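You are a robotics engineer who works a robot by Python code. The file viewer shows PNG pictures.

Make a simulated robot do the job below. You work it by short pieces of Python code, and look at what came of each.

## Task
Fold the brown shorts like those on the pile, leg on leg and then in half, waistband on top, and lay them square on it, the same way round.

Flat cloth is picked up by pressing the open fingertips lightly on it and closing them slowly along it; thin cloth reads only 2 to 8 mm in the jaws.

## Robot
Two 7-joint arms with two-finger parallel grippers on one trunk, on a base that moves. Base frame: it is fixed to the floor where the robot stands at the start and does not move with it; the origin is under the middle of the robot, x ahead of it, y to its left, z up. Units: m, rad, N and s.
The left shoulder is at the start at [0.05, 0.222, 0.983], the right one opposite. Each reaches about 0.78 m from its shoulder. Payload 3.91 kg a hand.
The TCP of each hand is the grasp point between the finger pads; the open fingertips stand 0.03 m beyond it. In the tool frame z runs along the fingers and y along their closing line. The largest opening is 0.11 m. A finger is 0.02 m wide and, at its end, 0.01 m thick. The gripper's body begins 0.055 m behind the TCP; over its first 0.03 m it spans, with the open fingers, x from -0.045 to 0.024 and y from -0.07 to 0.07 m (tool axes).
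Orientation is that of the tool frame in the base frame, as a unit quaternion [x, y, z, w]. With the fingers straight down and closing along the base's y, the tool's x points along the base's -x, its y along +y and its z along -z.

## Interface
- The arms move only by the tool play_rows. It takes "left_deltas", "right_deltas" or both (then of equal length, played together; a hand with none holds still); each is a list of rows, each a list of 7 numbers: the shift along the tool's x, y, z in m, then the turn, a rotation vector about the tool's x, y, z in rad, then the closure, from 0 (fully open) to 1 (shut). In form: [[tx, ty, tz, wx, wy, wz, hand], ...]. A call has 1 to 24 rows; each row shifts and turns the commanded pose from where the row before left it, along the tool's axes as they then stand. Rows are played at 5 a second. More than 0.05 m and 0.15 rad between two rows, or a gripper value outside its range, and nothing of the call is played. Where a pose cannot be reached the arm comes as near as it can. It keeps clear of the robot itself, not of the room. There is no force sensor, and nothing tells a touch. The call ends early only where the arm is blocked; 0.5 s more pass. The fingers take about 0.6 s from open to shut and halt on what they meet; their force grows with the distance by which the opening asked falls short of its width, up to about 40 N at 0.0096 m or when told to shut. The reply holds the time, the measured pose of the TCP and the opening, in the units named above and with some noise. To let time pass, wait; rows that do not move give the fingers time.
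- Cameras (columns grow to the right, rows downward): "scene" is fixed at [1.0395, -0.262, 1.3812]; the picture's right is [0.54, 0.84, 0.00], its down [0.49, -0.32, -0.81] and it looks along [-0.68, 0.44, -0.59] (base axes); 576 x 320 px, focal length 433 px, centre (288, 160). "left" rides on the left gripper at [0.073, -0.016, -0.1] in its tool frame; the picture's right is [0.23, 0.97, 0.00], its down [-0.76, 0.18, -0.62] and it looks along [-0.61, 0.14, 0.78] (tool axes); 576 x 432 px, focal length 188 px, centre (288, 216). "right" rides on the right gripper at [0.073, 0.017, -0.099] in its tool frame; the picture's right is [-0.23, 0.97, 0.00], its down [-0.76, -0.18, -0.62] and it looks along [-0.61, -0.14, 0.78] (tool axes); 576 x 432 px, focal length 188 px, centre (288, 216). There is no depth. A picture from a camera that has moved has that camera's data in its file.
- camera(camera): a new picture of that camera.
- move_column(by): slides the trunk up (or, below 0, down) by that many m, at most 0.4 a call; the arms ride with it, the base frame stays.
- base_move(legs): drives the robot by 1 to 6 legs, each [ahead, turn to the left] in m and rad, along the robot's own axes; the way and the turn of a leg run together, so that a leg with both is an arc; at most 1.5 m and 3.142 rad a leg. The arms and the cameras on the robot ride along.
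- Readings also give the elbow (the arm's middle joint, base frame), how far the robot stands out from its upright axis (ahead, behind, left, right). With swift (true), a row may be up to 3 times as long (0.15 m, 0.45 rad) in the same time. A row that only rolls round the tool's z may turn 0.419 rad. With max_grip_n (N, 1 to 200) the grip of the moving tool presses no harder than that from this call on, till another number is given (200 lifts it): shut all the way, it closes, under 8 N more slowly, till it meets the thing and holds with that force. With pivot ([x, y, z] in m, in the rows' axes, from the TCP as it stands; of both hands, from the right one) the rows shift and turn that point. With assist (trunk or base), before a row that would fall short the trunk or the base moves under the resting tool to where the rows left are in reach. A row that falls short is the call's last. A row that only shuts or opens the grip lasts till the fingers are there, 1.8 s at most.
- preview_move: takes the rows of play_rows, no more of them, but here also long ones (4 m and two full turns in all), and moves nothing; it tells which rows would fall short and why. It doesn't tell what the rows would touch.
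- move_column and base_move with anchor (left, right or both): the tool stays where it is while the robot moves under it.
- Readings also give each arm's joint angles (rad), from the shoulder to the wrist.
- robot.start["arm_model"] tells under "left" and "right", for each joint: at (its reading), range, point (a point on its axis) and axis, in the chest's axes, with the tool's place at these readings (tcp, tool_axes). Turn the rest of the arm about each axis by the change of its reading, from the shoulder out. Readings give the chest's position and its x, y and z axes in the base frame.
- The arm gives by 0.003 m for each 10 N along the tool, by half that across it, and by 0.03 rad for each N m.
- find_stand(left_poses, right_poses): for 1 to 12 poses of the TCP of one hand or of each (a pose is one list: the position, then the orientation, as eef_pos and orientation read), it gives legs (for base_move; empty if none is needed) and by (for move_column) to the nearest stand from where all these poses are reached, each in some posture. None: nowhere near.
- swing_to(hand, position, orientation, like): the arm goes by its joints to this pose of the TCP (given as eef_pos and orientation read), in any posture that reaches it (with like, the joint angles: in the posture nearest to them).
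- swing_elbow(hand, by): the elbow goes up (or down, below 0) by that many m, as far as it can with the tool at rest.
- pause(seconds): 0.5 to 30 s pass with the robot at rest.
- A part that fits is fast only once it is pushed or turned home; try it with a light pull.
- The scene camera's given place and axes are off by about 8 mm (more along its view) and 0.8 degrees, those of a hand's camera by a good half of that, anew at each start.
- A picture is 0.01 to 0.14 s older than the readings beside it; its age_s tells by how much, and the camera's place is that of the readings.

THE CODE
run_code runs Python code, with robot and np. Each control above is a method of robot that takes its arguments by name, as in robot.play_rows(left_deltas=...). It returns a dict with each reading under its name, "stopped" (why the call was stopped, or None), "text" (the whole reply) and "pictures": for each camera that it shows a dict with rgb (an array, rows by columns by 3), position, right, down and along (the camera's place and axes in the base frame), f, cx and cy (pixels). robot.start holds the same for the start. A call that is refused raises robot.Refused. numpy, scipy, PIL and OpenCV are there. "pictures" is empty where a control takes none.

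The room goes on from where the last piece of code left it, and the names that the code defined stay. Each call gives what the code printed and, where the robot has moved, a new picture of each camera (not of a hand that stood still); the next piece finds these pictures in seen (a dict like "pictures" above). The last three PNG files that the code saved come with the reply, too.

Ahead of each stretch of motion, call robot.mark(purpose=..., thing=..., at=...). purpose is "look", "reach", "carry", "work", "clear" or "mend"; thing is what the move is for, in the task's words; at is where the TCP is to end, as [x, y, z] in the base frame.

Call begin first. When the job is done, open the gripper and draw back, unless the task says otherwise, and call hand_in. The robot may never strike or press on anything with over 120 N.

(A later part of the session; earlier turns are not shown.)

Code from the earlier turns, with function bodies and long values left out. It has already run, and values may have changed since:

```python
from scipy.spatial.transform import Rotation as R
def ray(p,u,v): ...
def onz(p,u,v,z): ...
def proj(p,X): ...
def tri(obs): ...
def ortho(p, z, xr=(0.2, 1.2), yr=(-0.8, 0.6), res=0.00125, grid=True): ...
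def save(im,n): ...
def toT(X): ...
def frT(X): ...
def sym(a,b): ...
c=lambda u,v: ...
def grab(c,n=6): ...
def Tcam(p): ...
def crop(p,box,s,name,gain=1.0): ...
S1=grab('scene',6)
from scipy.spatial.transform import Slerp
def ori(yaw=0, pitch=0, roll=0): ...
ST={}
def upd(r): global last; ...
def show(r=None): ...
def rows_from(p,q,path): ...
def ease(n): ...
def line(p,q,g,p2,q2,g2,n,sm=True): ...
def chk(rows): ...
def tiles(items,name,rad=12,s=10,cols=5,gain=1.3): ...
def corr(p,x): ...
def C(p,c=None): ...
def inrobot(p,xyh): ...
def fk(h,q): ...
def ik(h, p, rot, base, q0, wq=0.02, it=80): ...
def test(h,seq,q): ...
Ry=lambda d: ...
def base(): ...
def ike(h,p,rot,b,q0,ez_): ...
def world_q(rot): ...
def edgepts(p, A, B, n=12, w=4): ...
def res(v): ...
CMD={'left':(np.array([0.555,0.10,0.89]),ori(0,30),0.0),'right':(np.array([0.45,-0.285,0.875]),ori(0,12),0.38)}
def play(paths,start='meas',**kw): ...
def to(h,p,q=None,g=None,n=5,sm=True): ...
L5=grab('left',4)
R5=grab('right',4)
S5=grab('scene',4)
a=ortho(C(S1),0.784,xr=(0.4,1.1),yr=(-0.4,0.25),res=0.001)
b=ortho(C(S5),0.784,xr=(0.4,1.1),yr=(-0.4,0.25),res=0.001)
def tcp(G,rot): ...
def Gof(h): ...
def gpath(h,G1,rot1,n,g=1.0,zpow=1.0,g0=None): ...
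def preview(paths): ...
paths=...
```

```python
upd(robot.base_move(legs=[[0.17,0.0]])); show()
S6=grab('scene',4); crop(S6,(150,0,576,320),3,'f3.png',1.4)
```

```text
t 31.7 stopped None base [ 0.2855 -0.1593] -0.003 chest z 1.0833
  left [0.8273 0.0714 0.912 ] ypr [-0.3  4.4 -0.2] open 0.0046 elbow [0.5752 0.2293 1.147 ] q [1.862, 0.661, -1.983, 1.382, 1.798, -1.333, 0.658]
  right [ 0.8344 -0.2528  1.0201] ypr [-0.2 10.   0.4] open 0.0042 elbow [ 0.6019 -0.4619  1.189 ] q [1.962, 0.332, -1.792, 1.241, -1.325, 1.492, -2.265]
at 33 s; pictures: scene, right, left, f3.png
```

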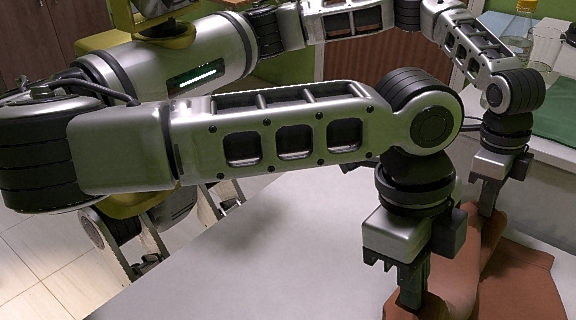

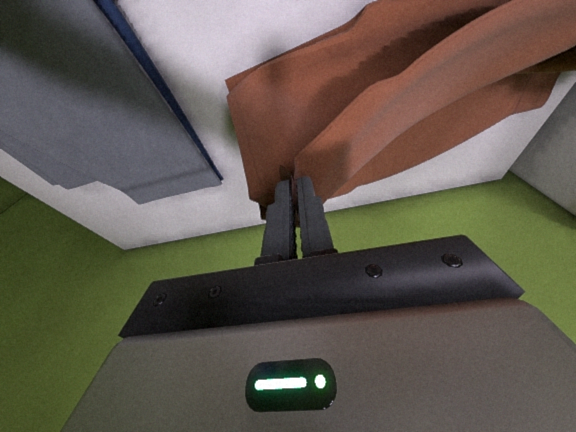

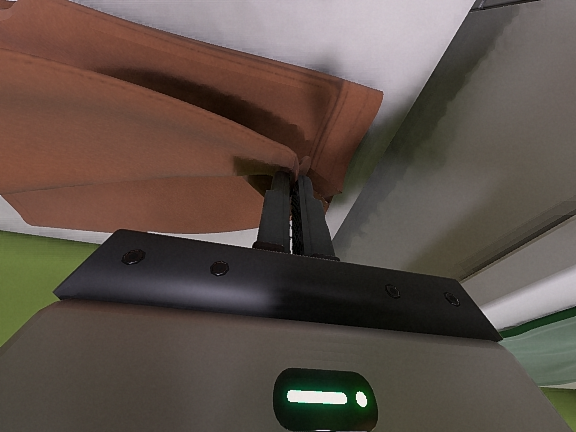

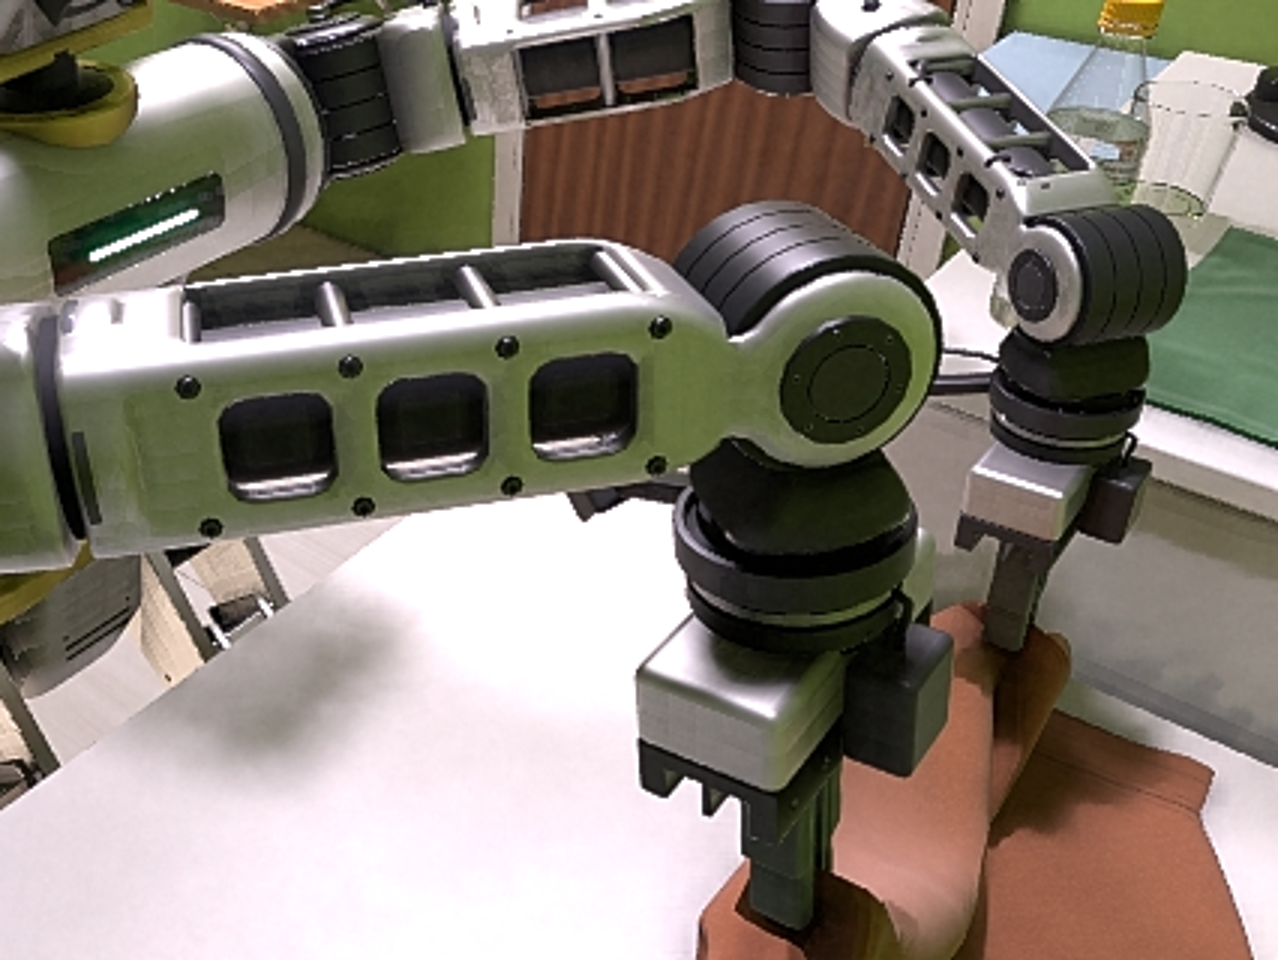

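```python
L6=grab('left',6);L6['cam']='left';R6=grab('right',6);R6['cam']='right'
def br(im,g=1.5): return np.clip(im*g,0,255).astype(np.uint8)
save(br(ortho(C(L6),0.79,xr=(0.68,1.12),yr=(-0.42,0.22),res=0.0006)),'o1.png')
save(br(ortho(C(R6),0.79,xr=(0.68,1.12),yr=(-0.42,0.22),res=0.0006)),'o2.png')
crop(L6,(0,0,400,260),3,'f.png',1.8)
```

```text
at 33 s; pictures: o1.png, o2.png, f.png
```

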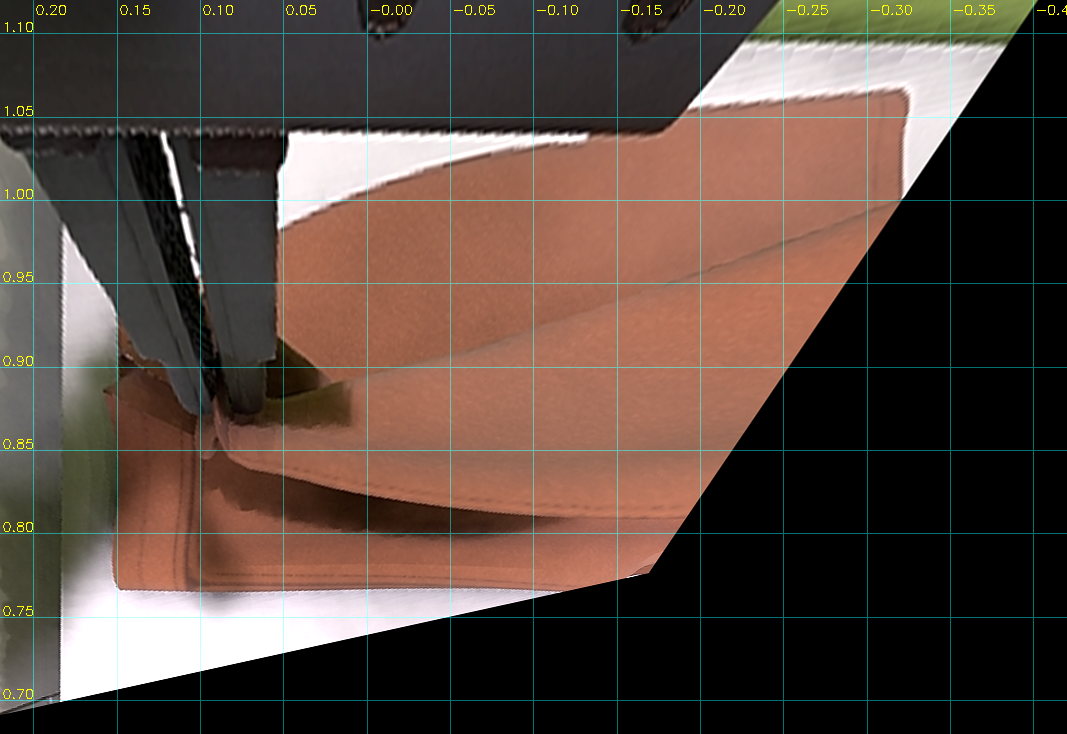

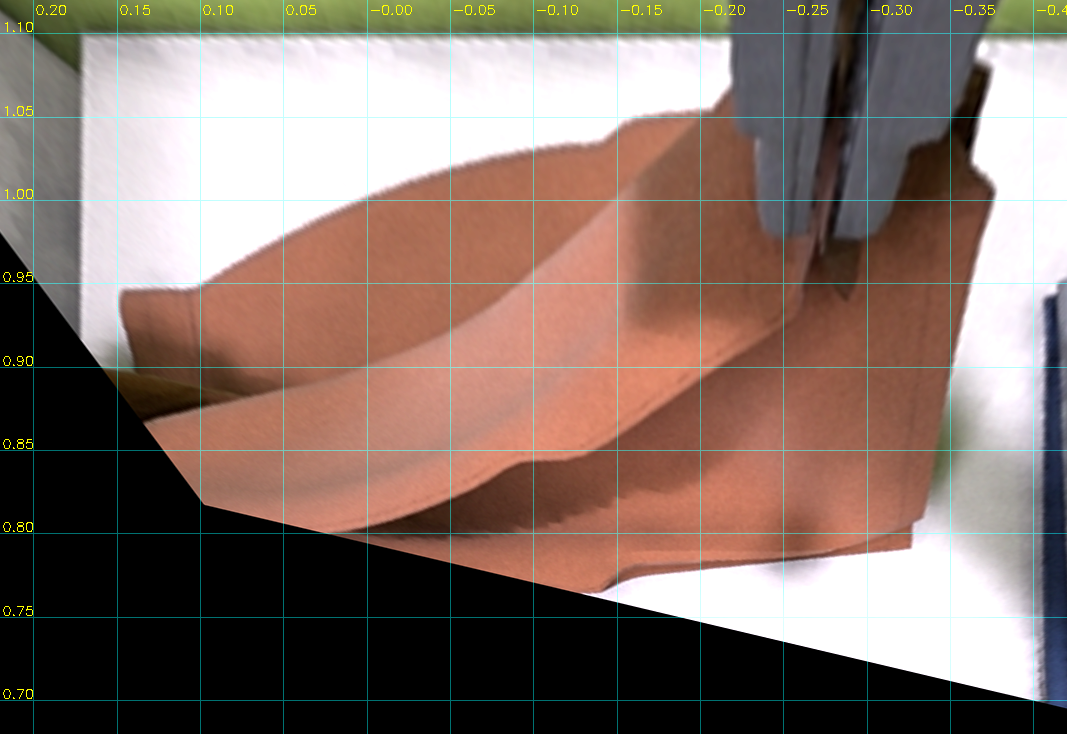

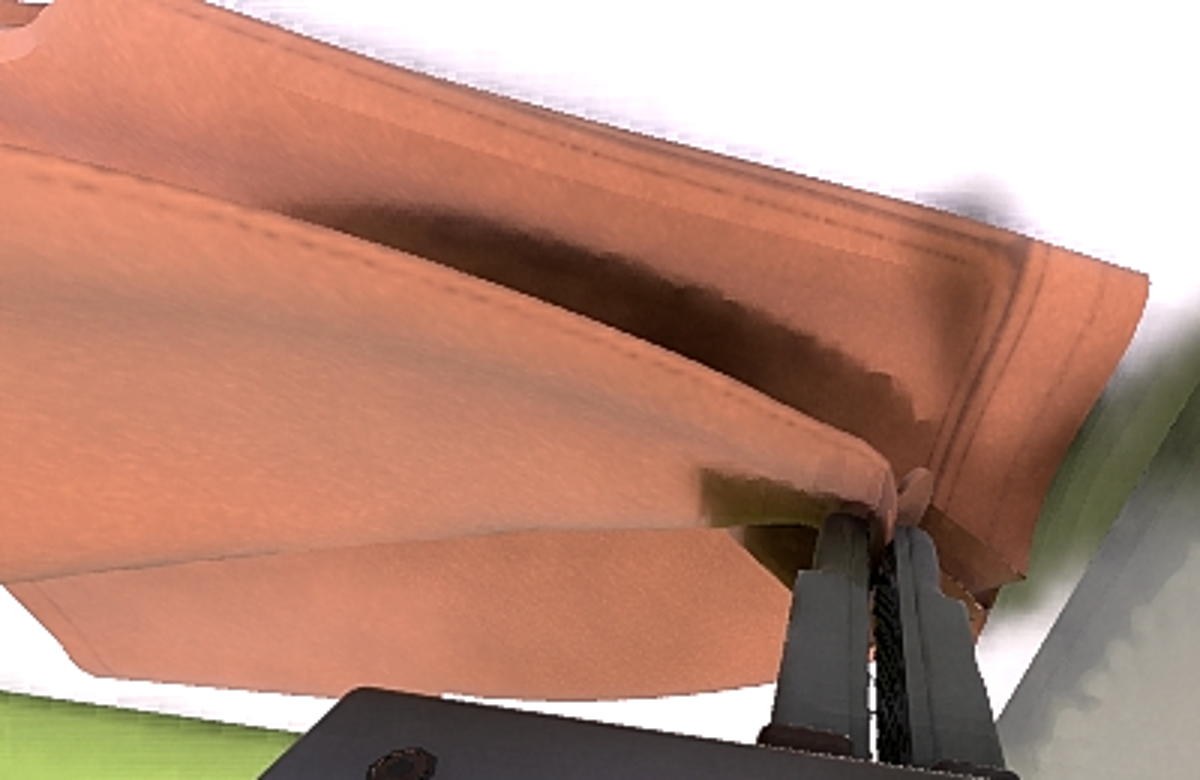

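```python
upd(robot.base_move(legs=[[0.064,0.0]],anchor="both")); show()
for pl,pr in ((-15,18),(-20,15),(-25,12)):
    paths={'left':gpath('left',[0.895,0.073,0.815],ori(0,pl),12),'right':gpath('right',[1.02,-0.252,0.812],ori(0,pr),12)}
    preview(paths)
```

```text
t 35.6 stopped stopped in leg 1: the robot was blocked (the scanner: something stands in the base's way); the commanded pose is now the measured one base [ 0.3094 -0.1598] -0.004 chest z 1.0833
  left [0.8275 0.0708 0.9118] ypr [-0.3  4.4 -0.2] open 0.0046 elbow [0.586  0.2437 1.148 ] q [1.883, 0.717, -1.984, 1.501, 1.773, -1.33, 0.723]
  right [ 0.8345 -0.2527  1.02  ] ypr [-0.2 10.   0.4] open 0.0042 elbow [ 0.6167 -0.4749  1.192 ] q [1.981, 0.38, -1.787, 1.363, -1.326, 1.489, -2.194]
left hand would fall short: row 12 (row 12: joint 4 at its end (1 is at the shoulder); short by 0.007 m and 0.017 rad; no clear posture reaches the last pose from here; it does with the base 0.1 m ahead and 0.0 to the left; it does with the tool turned by [0.454, -0.244, -0.105] rad about the base axes; with assist the robot looks for a place from which the rows are in reach)
right hand would fall short: row 10, 11, 12 (row 10: the arm is stretched; short by 0.012 m and 0.0 rad; no clear posture reaches the last pose from here; it does with the base 0.1 m ahead and 0.0 to the left; it does with the tool turned by [0.157, -0.506, 0.0] rad about the base axes; with assist the robot looks for a place from which the rows are in reach)
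left hand would fall short: row 10, 11, 12 (row 10: the arm is stretched; short by 0.006 m and 0.017 rad; no clear posture reaches the last pose from here; it does with the base 0.1 m ahead and 0.0 to the left; it does with the tool turned by [0.157, -0.506, 0.0] rad about the base axes; with assist the robot looks for a place from which the rows are in reach)
right hand would fall short: row 9, 10, 11, 12 (row 9: the arm is stretched; short by 0.005 m and 0.0 rad; no clear posture reaches the last pose from here; it does with the base 0.1 m ahead and 0.0 to the left; with assist the robot looks for a place from which the rows are in reach)
left hand would fall short: row 9, 10, 11, 12 (row 9: the arm is stretched; short by 0.006 m and 0.017 rad; no clear posture reaches the last pose from here; it does with the base 0.1 m ahead and 0.0 to the left; it does with the tool turned by [0.157, -0.506, 0.0] rad about the base axes; with assist the robot looks for a place from which the rows are in reach)
right hand would fall short: row 9, 10, 11, 12 (row 9: the arm is stretched; short by 0.017 m and 0.0 rad; no clear posture reaches the last pose from here; it does with the base 0.1 m ahead and 0.0 to the left; with assist the robot looks for a place from which the rows are in reach)
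at 36 s; pictures: scene
```

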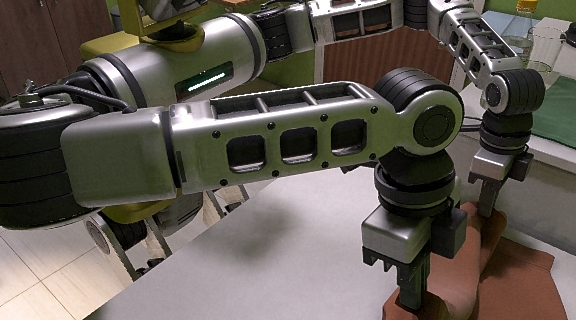

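```python
def gpath2(h,G1,pitches,n,g=1.0,yaw=0):
    G0=Gof(h); out=[]
    for s in ease(n):
        s=min(s,1.0); G=G0+(np.array(G1)-G0)*s; rot=ori(yaw*s,np.interp(s,np.linspace(0,1,len(pitches)),pitches)); out.append((tcp(G,rot),rot,g))
    return out
for pl,pr in ((-10,26),(-8,29)):
    paths={'left':gpath2('left',[0.89,0.073,0.82],[4.4,-10,-14,-12,pl],12),'right':gpath2('right',[1.015,-0.252,0.82],[10,4,7,16,pr],12)}
    preview(paths)
```

```text
every row is in reach
every row is in reach
at 36 s; pictures: scene
```

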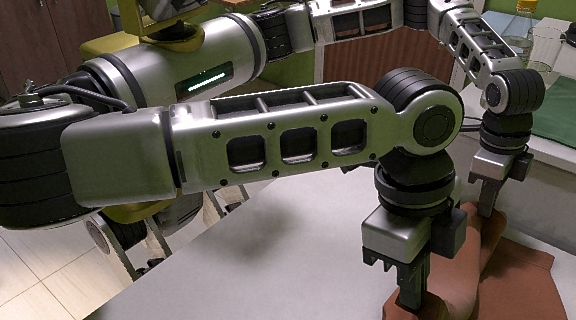

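```python
robot.mark(purpose="work",thing="brown shorts: fold leg on leg",at=frT([1.004,-0.252,0.842]).tolist())
paths={'left':gpath2('left',[0.89,0.073,0.82],[4.4,-10,-14,-12,-10],12),'right':gpath2('right',[1.015,-0.252,0.82],[10,4,7,16,26],12)}
play(paths); show()
L7=grab('left',6);L7['cam']='left';R7=grab('right',6);R7['cam']='right';S7=grab('scene',4);S7['cam']='scene'
crop(S7,(300,100,576,320),4,'f3.png',1.5)
crop(L7,(0,0,450,280),3,'f.png',1.8);crop(R7,(150,0,576,280),3,'f2.png',1.8)
```

```text
left resid mm [-0.6 -0.7 -0.1] deg [-0.07  0.22  0.02] open 0.0046
  right resid mm [-0.7  0.3 -0.9] deg [0.22 0.12 0.22] open 0.0042
t 38.3 stopped None base [ 0.3094 -0.1598] -0.004 chest z 1.0833
  left [0.8938 0.0723 0.8445] ypr [  0.  -10.2  -0.1] open 0.0046 elbow [0.6487 0.1289 1.079 ] q [1.581, 0.293, -1.93, 0.586, 1.925, -1.555, 0.264]
  right [ 1.0033 -0.2517  0.8416] ypr [ 0.1 25.9  0.2] open 0.0042 elbow [ 0.6501 -0.3439  1.056 ] q [1.496, -0.066, -1.868, 0.342, -1.517, 0.991, -2.676]
at 39 s; pictures: scene, right, left, f3.png, f.png, f2.png
```

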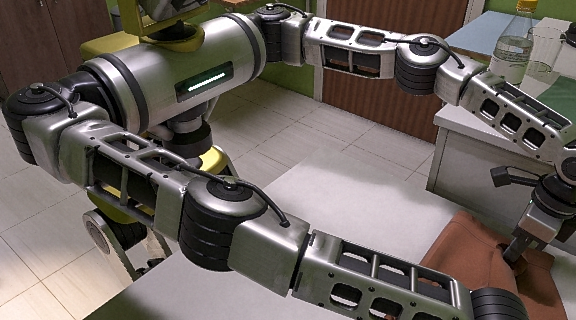

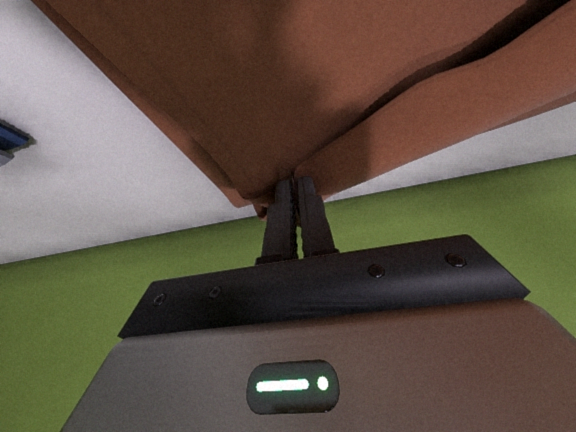

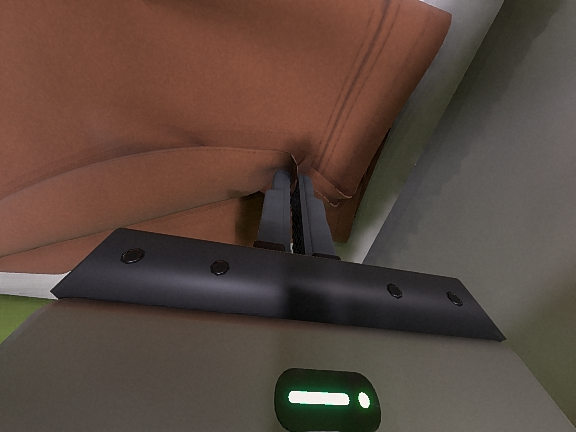

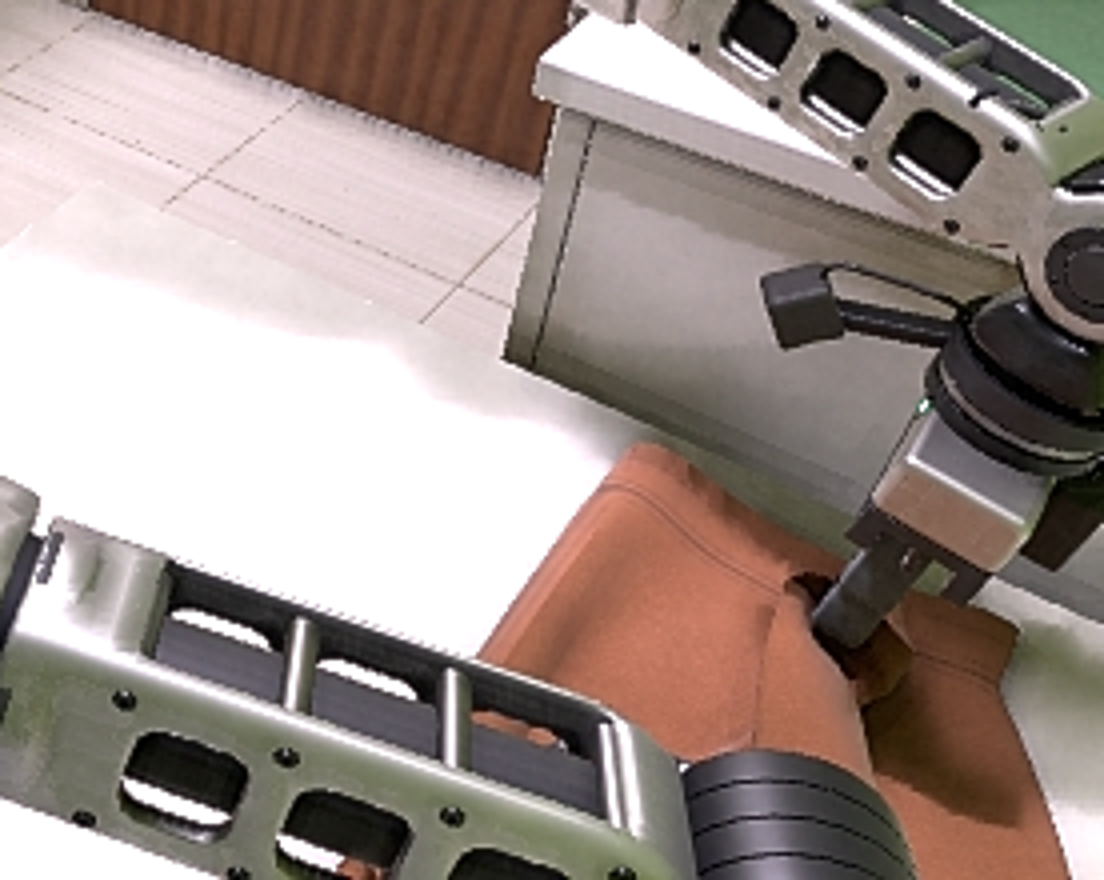

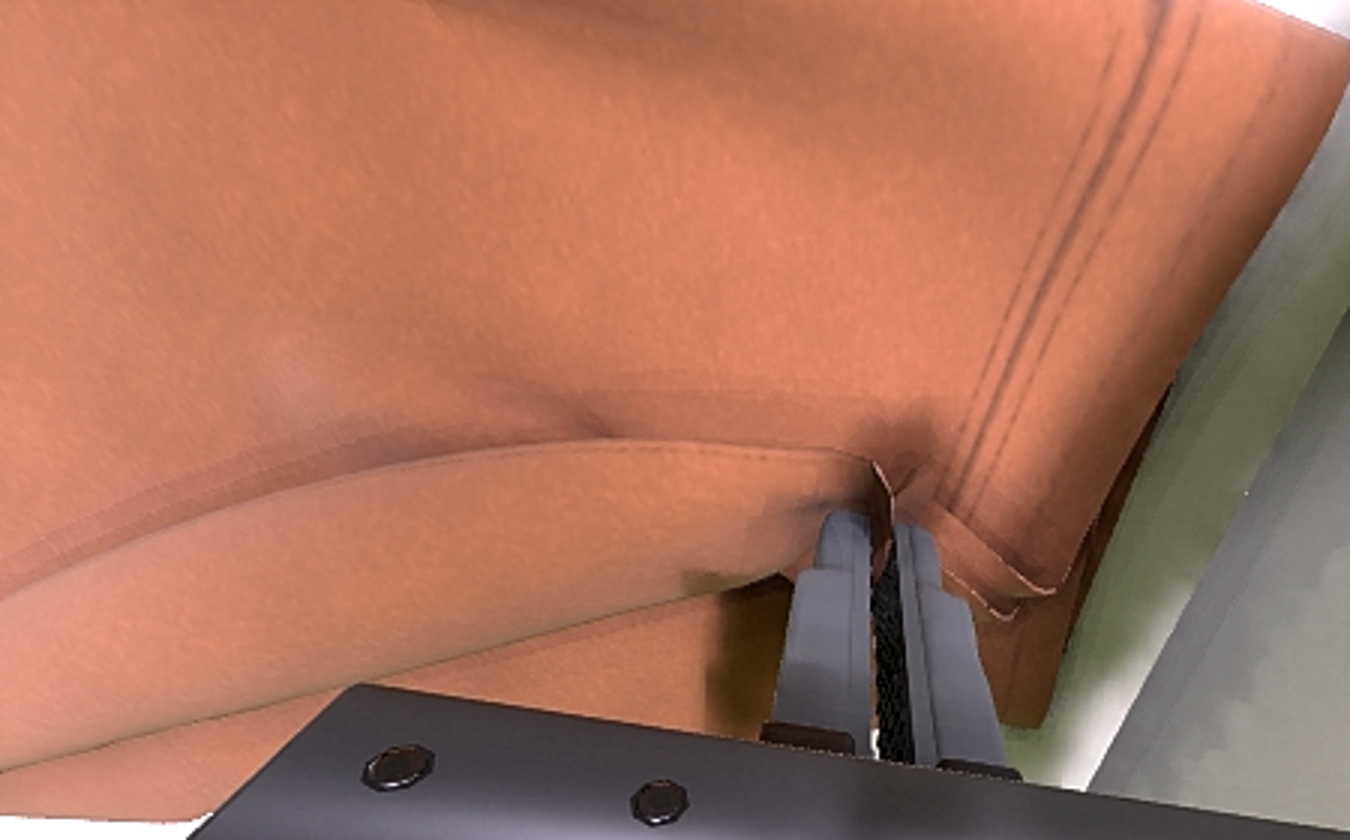

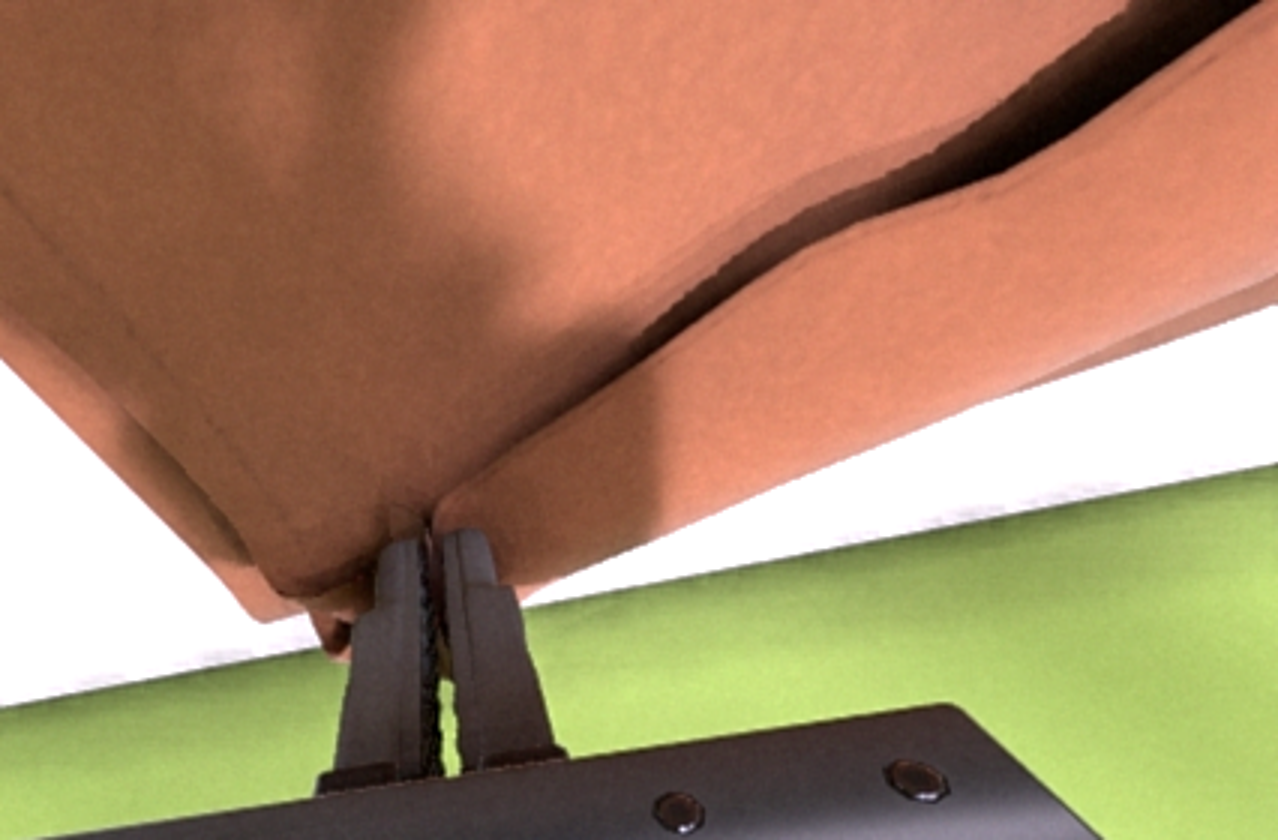

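```python
robot.mark(purpose="clear",thing="brown shorts",at=frT([0.96,-0.25,0.95]).tolist())
def spline(h,keys,start='cmd'):
    # keys: (G, rot, g, rows); smooth path through them
    from scipy.interpolate import PchipInterpolator
    p,q,g=CMD[h]; G0=p+0.025*q.apply([0,0,1])
    t=np.r_[0,np.cumsum([k[3] for k in keys])]
    Gs=PchipInterpolator(t,np.array([G0]+[k[0] for k in keys])); gs=np.array([g]+[k[2] for k in keys])
    sl=Slerp(t,R.concatenate([q]+[k[1] for k in keys]))
    return [(tcp(Gs(i),sl(i)),sl(i),float(np.interp(i,t,gs))) for i in range(1,t[-1]+1)]
def previewc(paths):
    pv=robot.preview_move(**{h+'_deltas':rows_from(*CMD[h][:2],p) for h,p in paths.items()}); print(pv['text']); return 'every row is in reach' in pv['text']
paths={'left':spline('left',[([0.90,0.088,0.822],ori(0,-6),0.6,3),([0.915,0.092,0.85],ori(0,0),0.5,2),([0.90,0.06,0.93],ori(0,6),0.4,4)]),
       'right':spline('right',[([1.02,-0.268,0.822],ori(0,27),0.6,3),([1.02,-0.272,0.85],ori(0,27),0.5,2),([0.98,-0.25,0.93],ori(0,20),0.4,4)])}
if previewc(paths):
    play(paths,start='cmd'); show()
    L8=grab('left',6);L8['cam']='left';R8=grab('right',6);R8['cam']='right';S8=grab('scene',4);S8['cam']='scene'
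    crop(S8,(300,100,576,320),4,'f3.png',1.5)
    crop(L8,(0,0,450,280),3,'f.png',1.6);crop(R8,(150,0,576,280),3,'f2.png',1.6)
```

```text
every row is in reach
  left resid mm [ 0.  -0.1  0.7] deg [ 0.21 -0.18  0.1 ] open 0.0654
  right resid mm [-0.3  0.3  0.2] deg [0.32 0.04 0.15] open 0.0661
t 41.2 stopped None base [ 0.3094 -0.1598] -0.004 chest z 1.0833
  left [0.8974 0.0599 0.9556] ypr [0.1 6.2 0.2] open 0.0654 elbow [0.6182 0.1855 1.16  ] q [1.888, 0.492, -1.976, 1.079, 1.878, -1.398, 0.529]
  right [ 0.9712 -0.2497  0.9537] ypr [ 0.  20.   0.3] open 0.0661 elbow [ 0.6503 -0.3838  1.128 ] q [1.738, 0.068, -1.824, 0.642, -1.461, 1.265, -2.567]
at 41 s; pictures: scene, right, left, f3.png, f.png, f2.png
```

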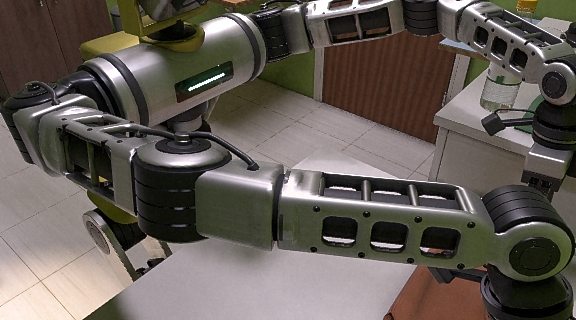

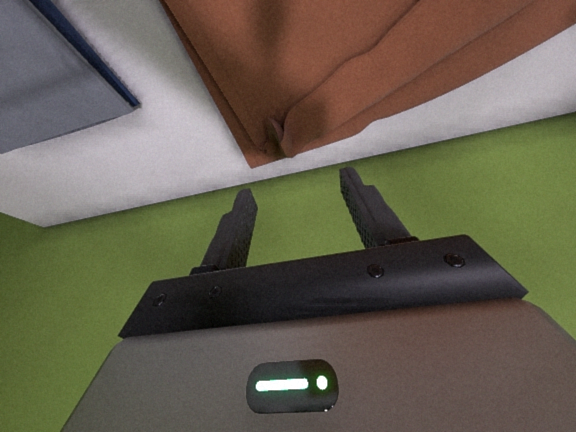

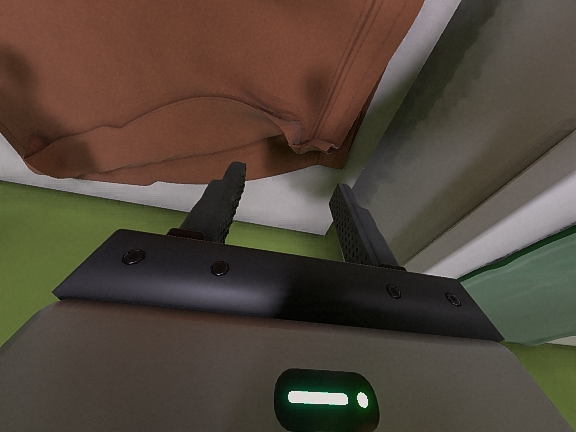

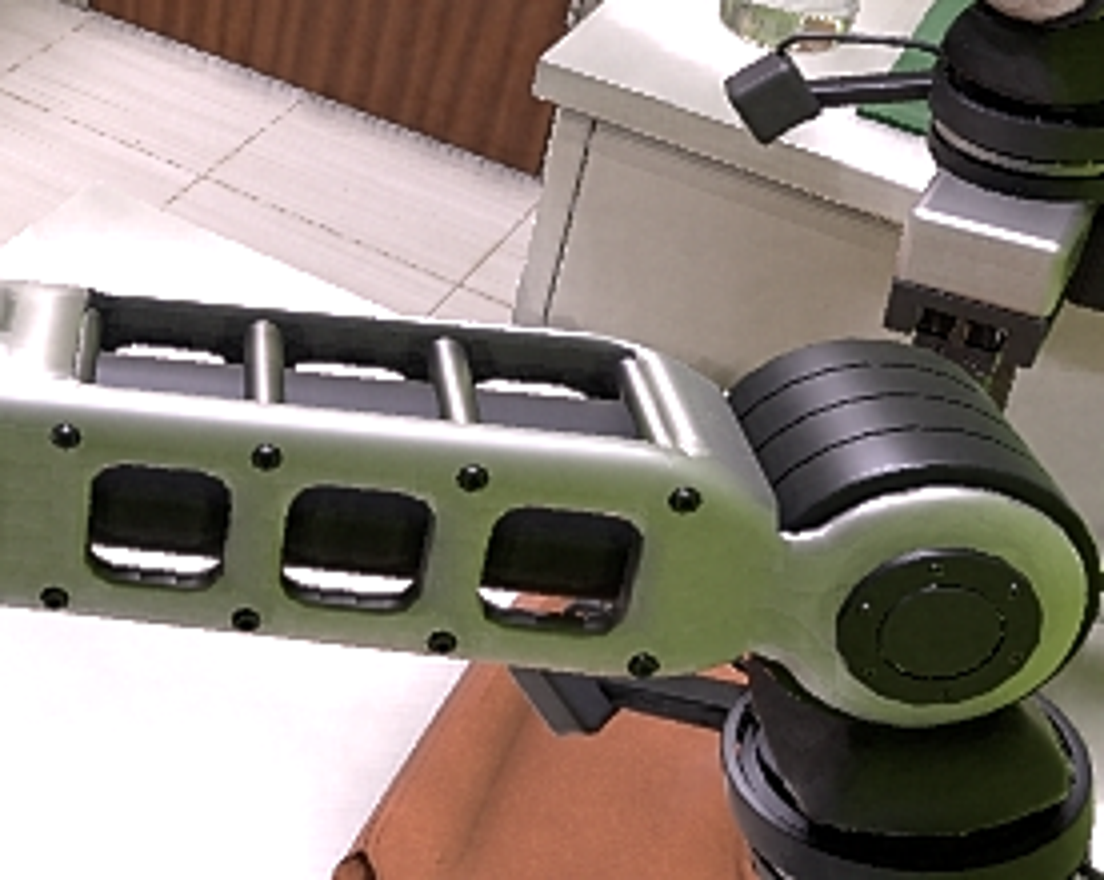

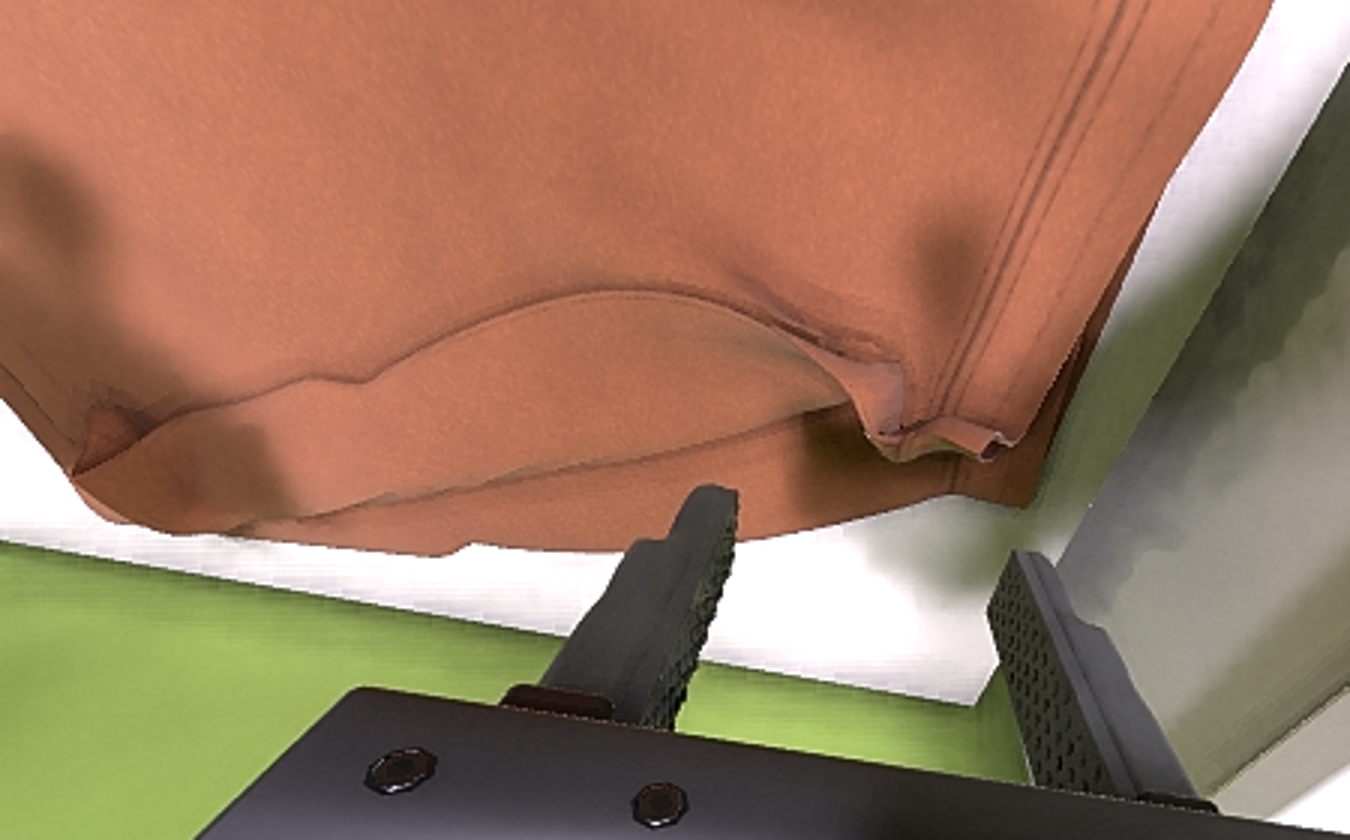

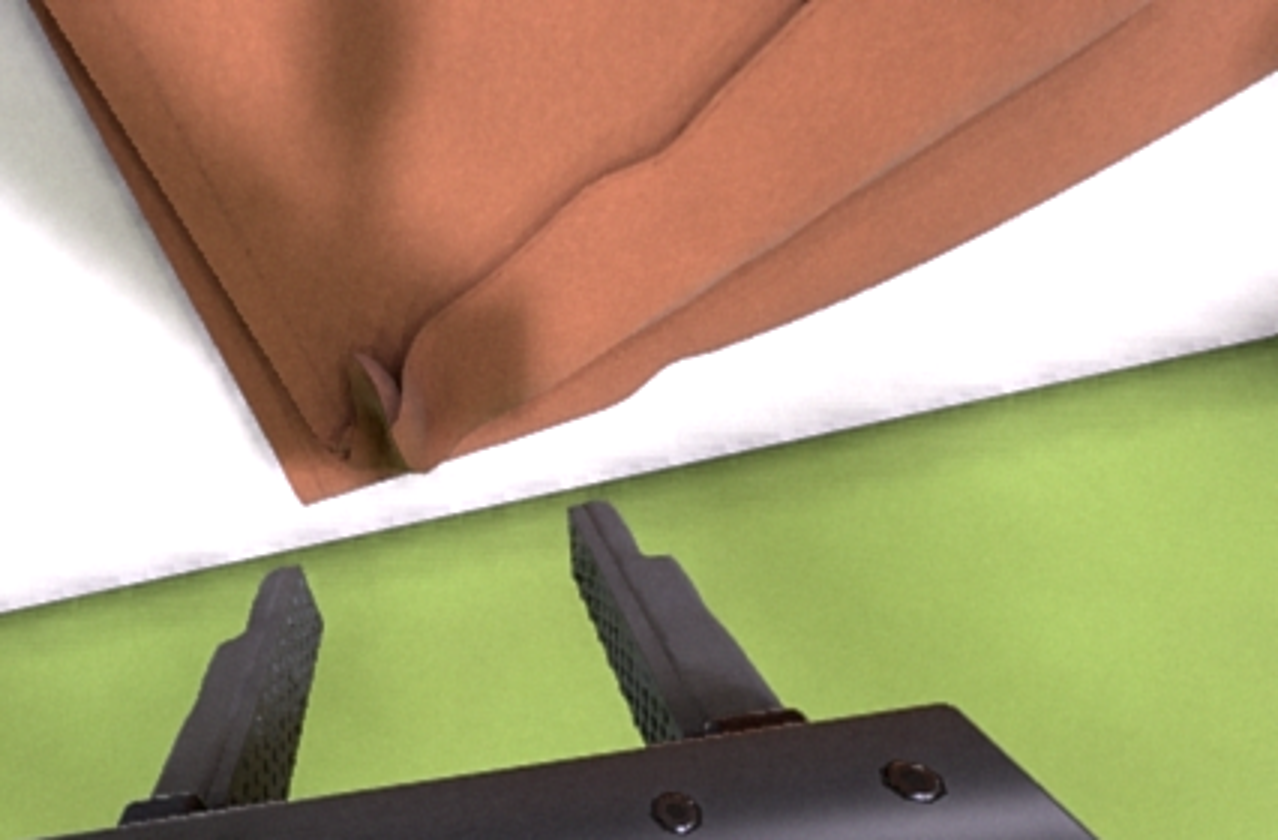

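```python
L8=grab('left',10);L8['cam']='left';R8=grab('right',10);R8['cam']='right'
save(br(ortho(C(L8),0.795,xr=(0.74,1.12),yr=(-0.40,0.2),res=0.0005),1.7),'o1.png')
save(br(ortho(C(R8),0.795,xr=(0.74,1.12),yr=(-0.40,0.2),res=0.0005),1.7),'o2.png')
crop(L8,(240,90,360,180),10,'f.png',2.0)
print(tri([(C(L8),122,127),(C(R8),150+660/3,152/3)]), tri([(C(L8),308/3,379/3),(C(R8),150+598/3,178/3)]))
```

```text
(array([ 0.9567, -0.1555,  0.7899]), [[-0.0, 0.0], [-0.0, 0.0]]) (array([ 0.9582, -0.1765,  0.7942]), [[-0.2, -0.8], [0.2, 1.2]])
at 41 s; pictures: o1.png, o2.png, f.png
```

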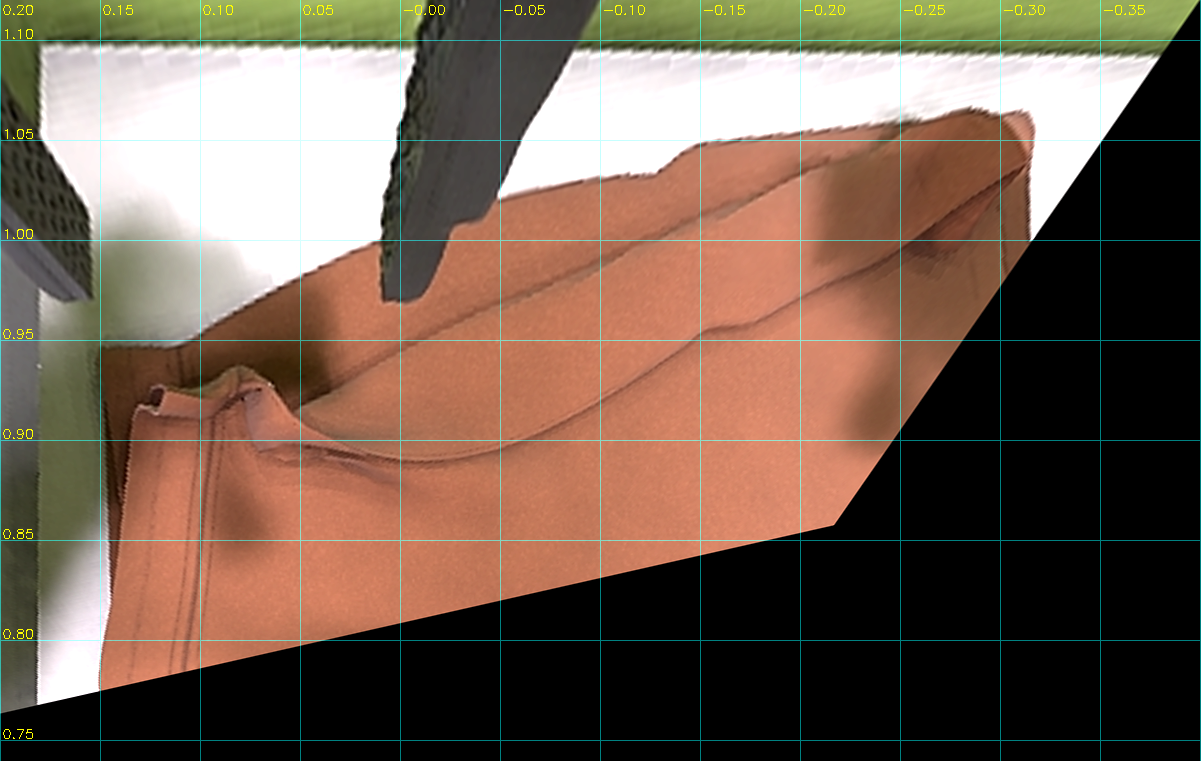

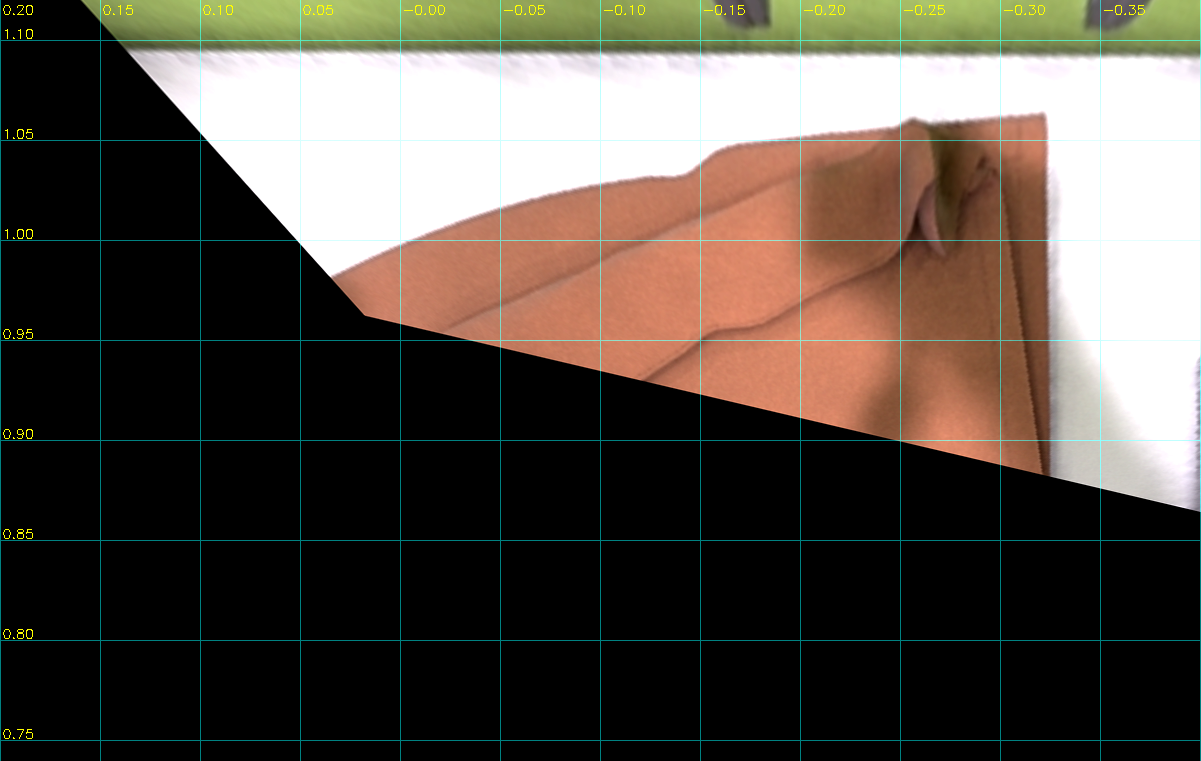

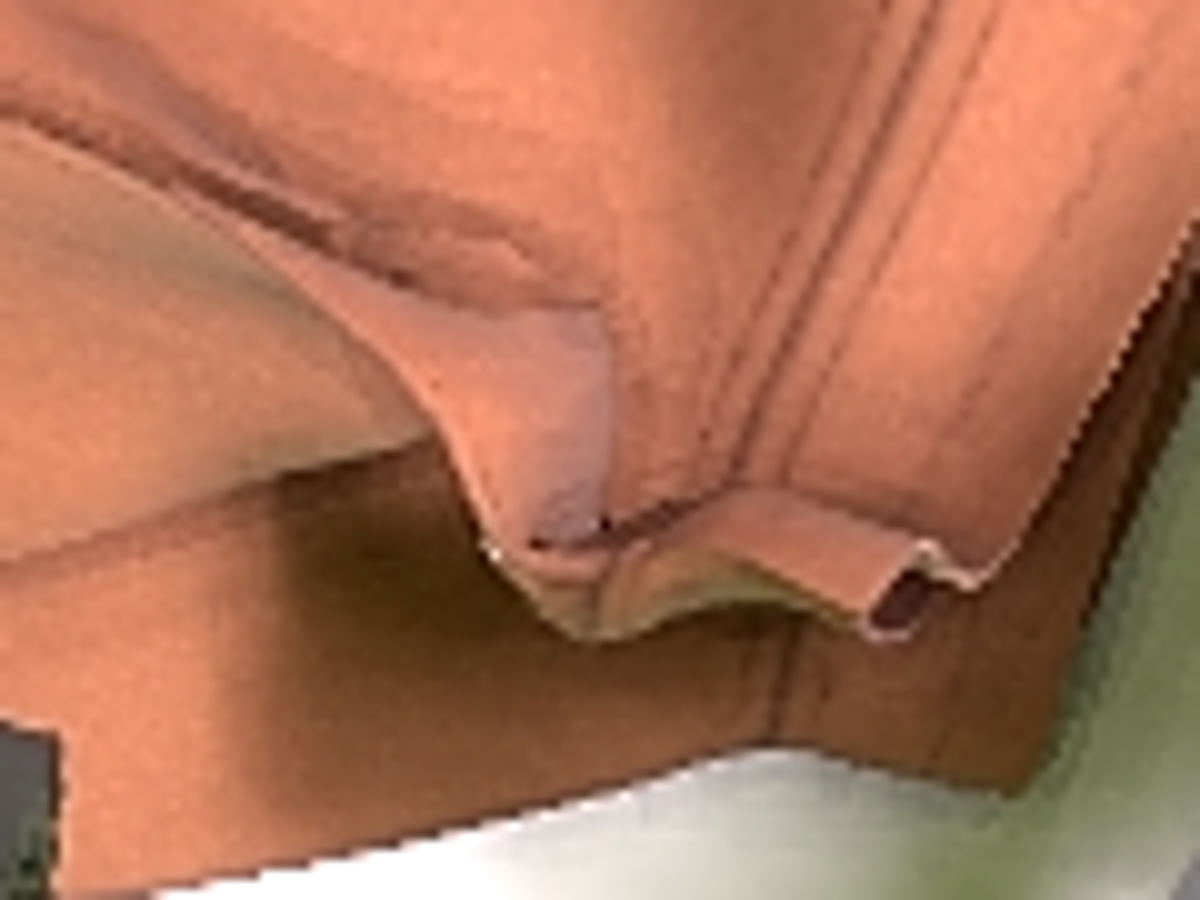

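```python
robot.mark(purpose="reach",thing="leg fold of the brown shorts",at=frT([0.80,0.065,0.818]).tolist())
paths={'left':spline('left',[([0.80,0.065,0.845],ori(0,0),0.0,6)]),
       'right':spline('right',[([0.825,-0.235,0.845],ori(0,0),0.0,6)])}
if previewc(paths):
    play(paths,start='cmd'); show()
    L9=grab('left',6);L9['cam']='left';R9=grab('right',6);R9['cam']='right'
    save(br(ortho(C(L9),0.79,xr=(0.72,1.1),yr=(-0.40,0.2),res=0.0005),1.5),'o1.png')
    save(br(ortho(C(R9),0.787,xr=(0.72,1.1),yr=(-0.40,0.2),res=0.0005),1.5),'o2.png')
```

```text
every row is in reach
  left resid mm [-0.4  0.   0.1] deg [-0.07 -0.45  0.08] open 0.1094
  right resid mm [-0.5 -0.3  0. ] deg [-0.15 -0.21 -0.05] open 0.1098
t 42.9 stopped None base [ 0.3094 -0.1598] -0.004 chest z 1.0831
  left [0.7996 0.065  0.8701] ypr [ 0.1  0.5 -0.1] open 0.1094 elbow [0.5866 0.2456 1.136 ] q [1.838, 0.728, -2.037, 1.576, 1.772, -1.283, 0.782]
  right [ 0.8245 -0.2353  0.87  ] ypr [-0.1  0.2 -0.1] open 0.1098 elbow [ 0.6428 -0.4516  1.119 ] q [1.717, 0.295, -1.89, 1.293, -1.36, 1.349, -2.196]
at 43 s; pictures: scene, right, left, o1.png, o2.png
```

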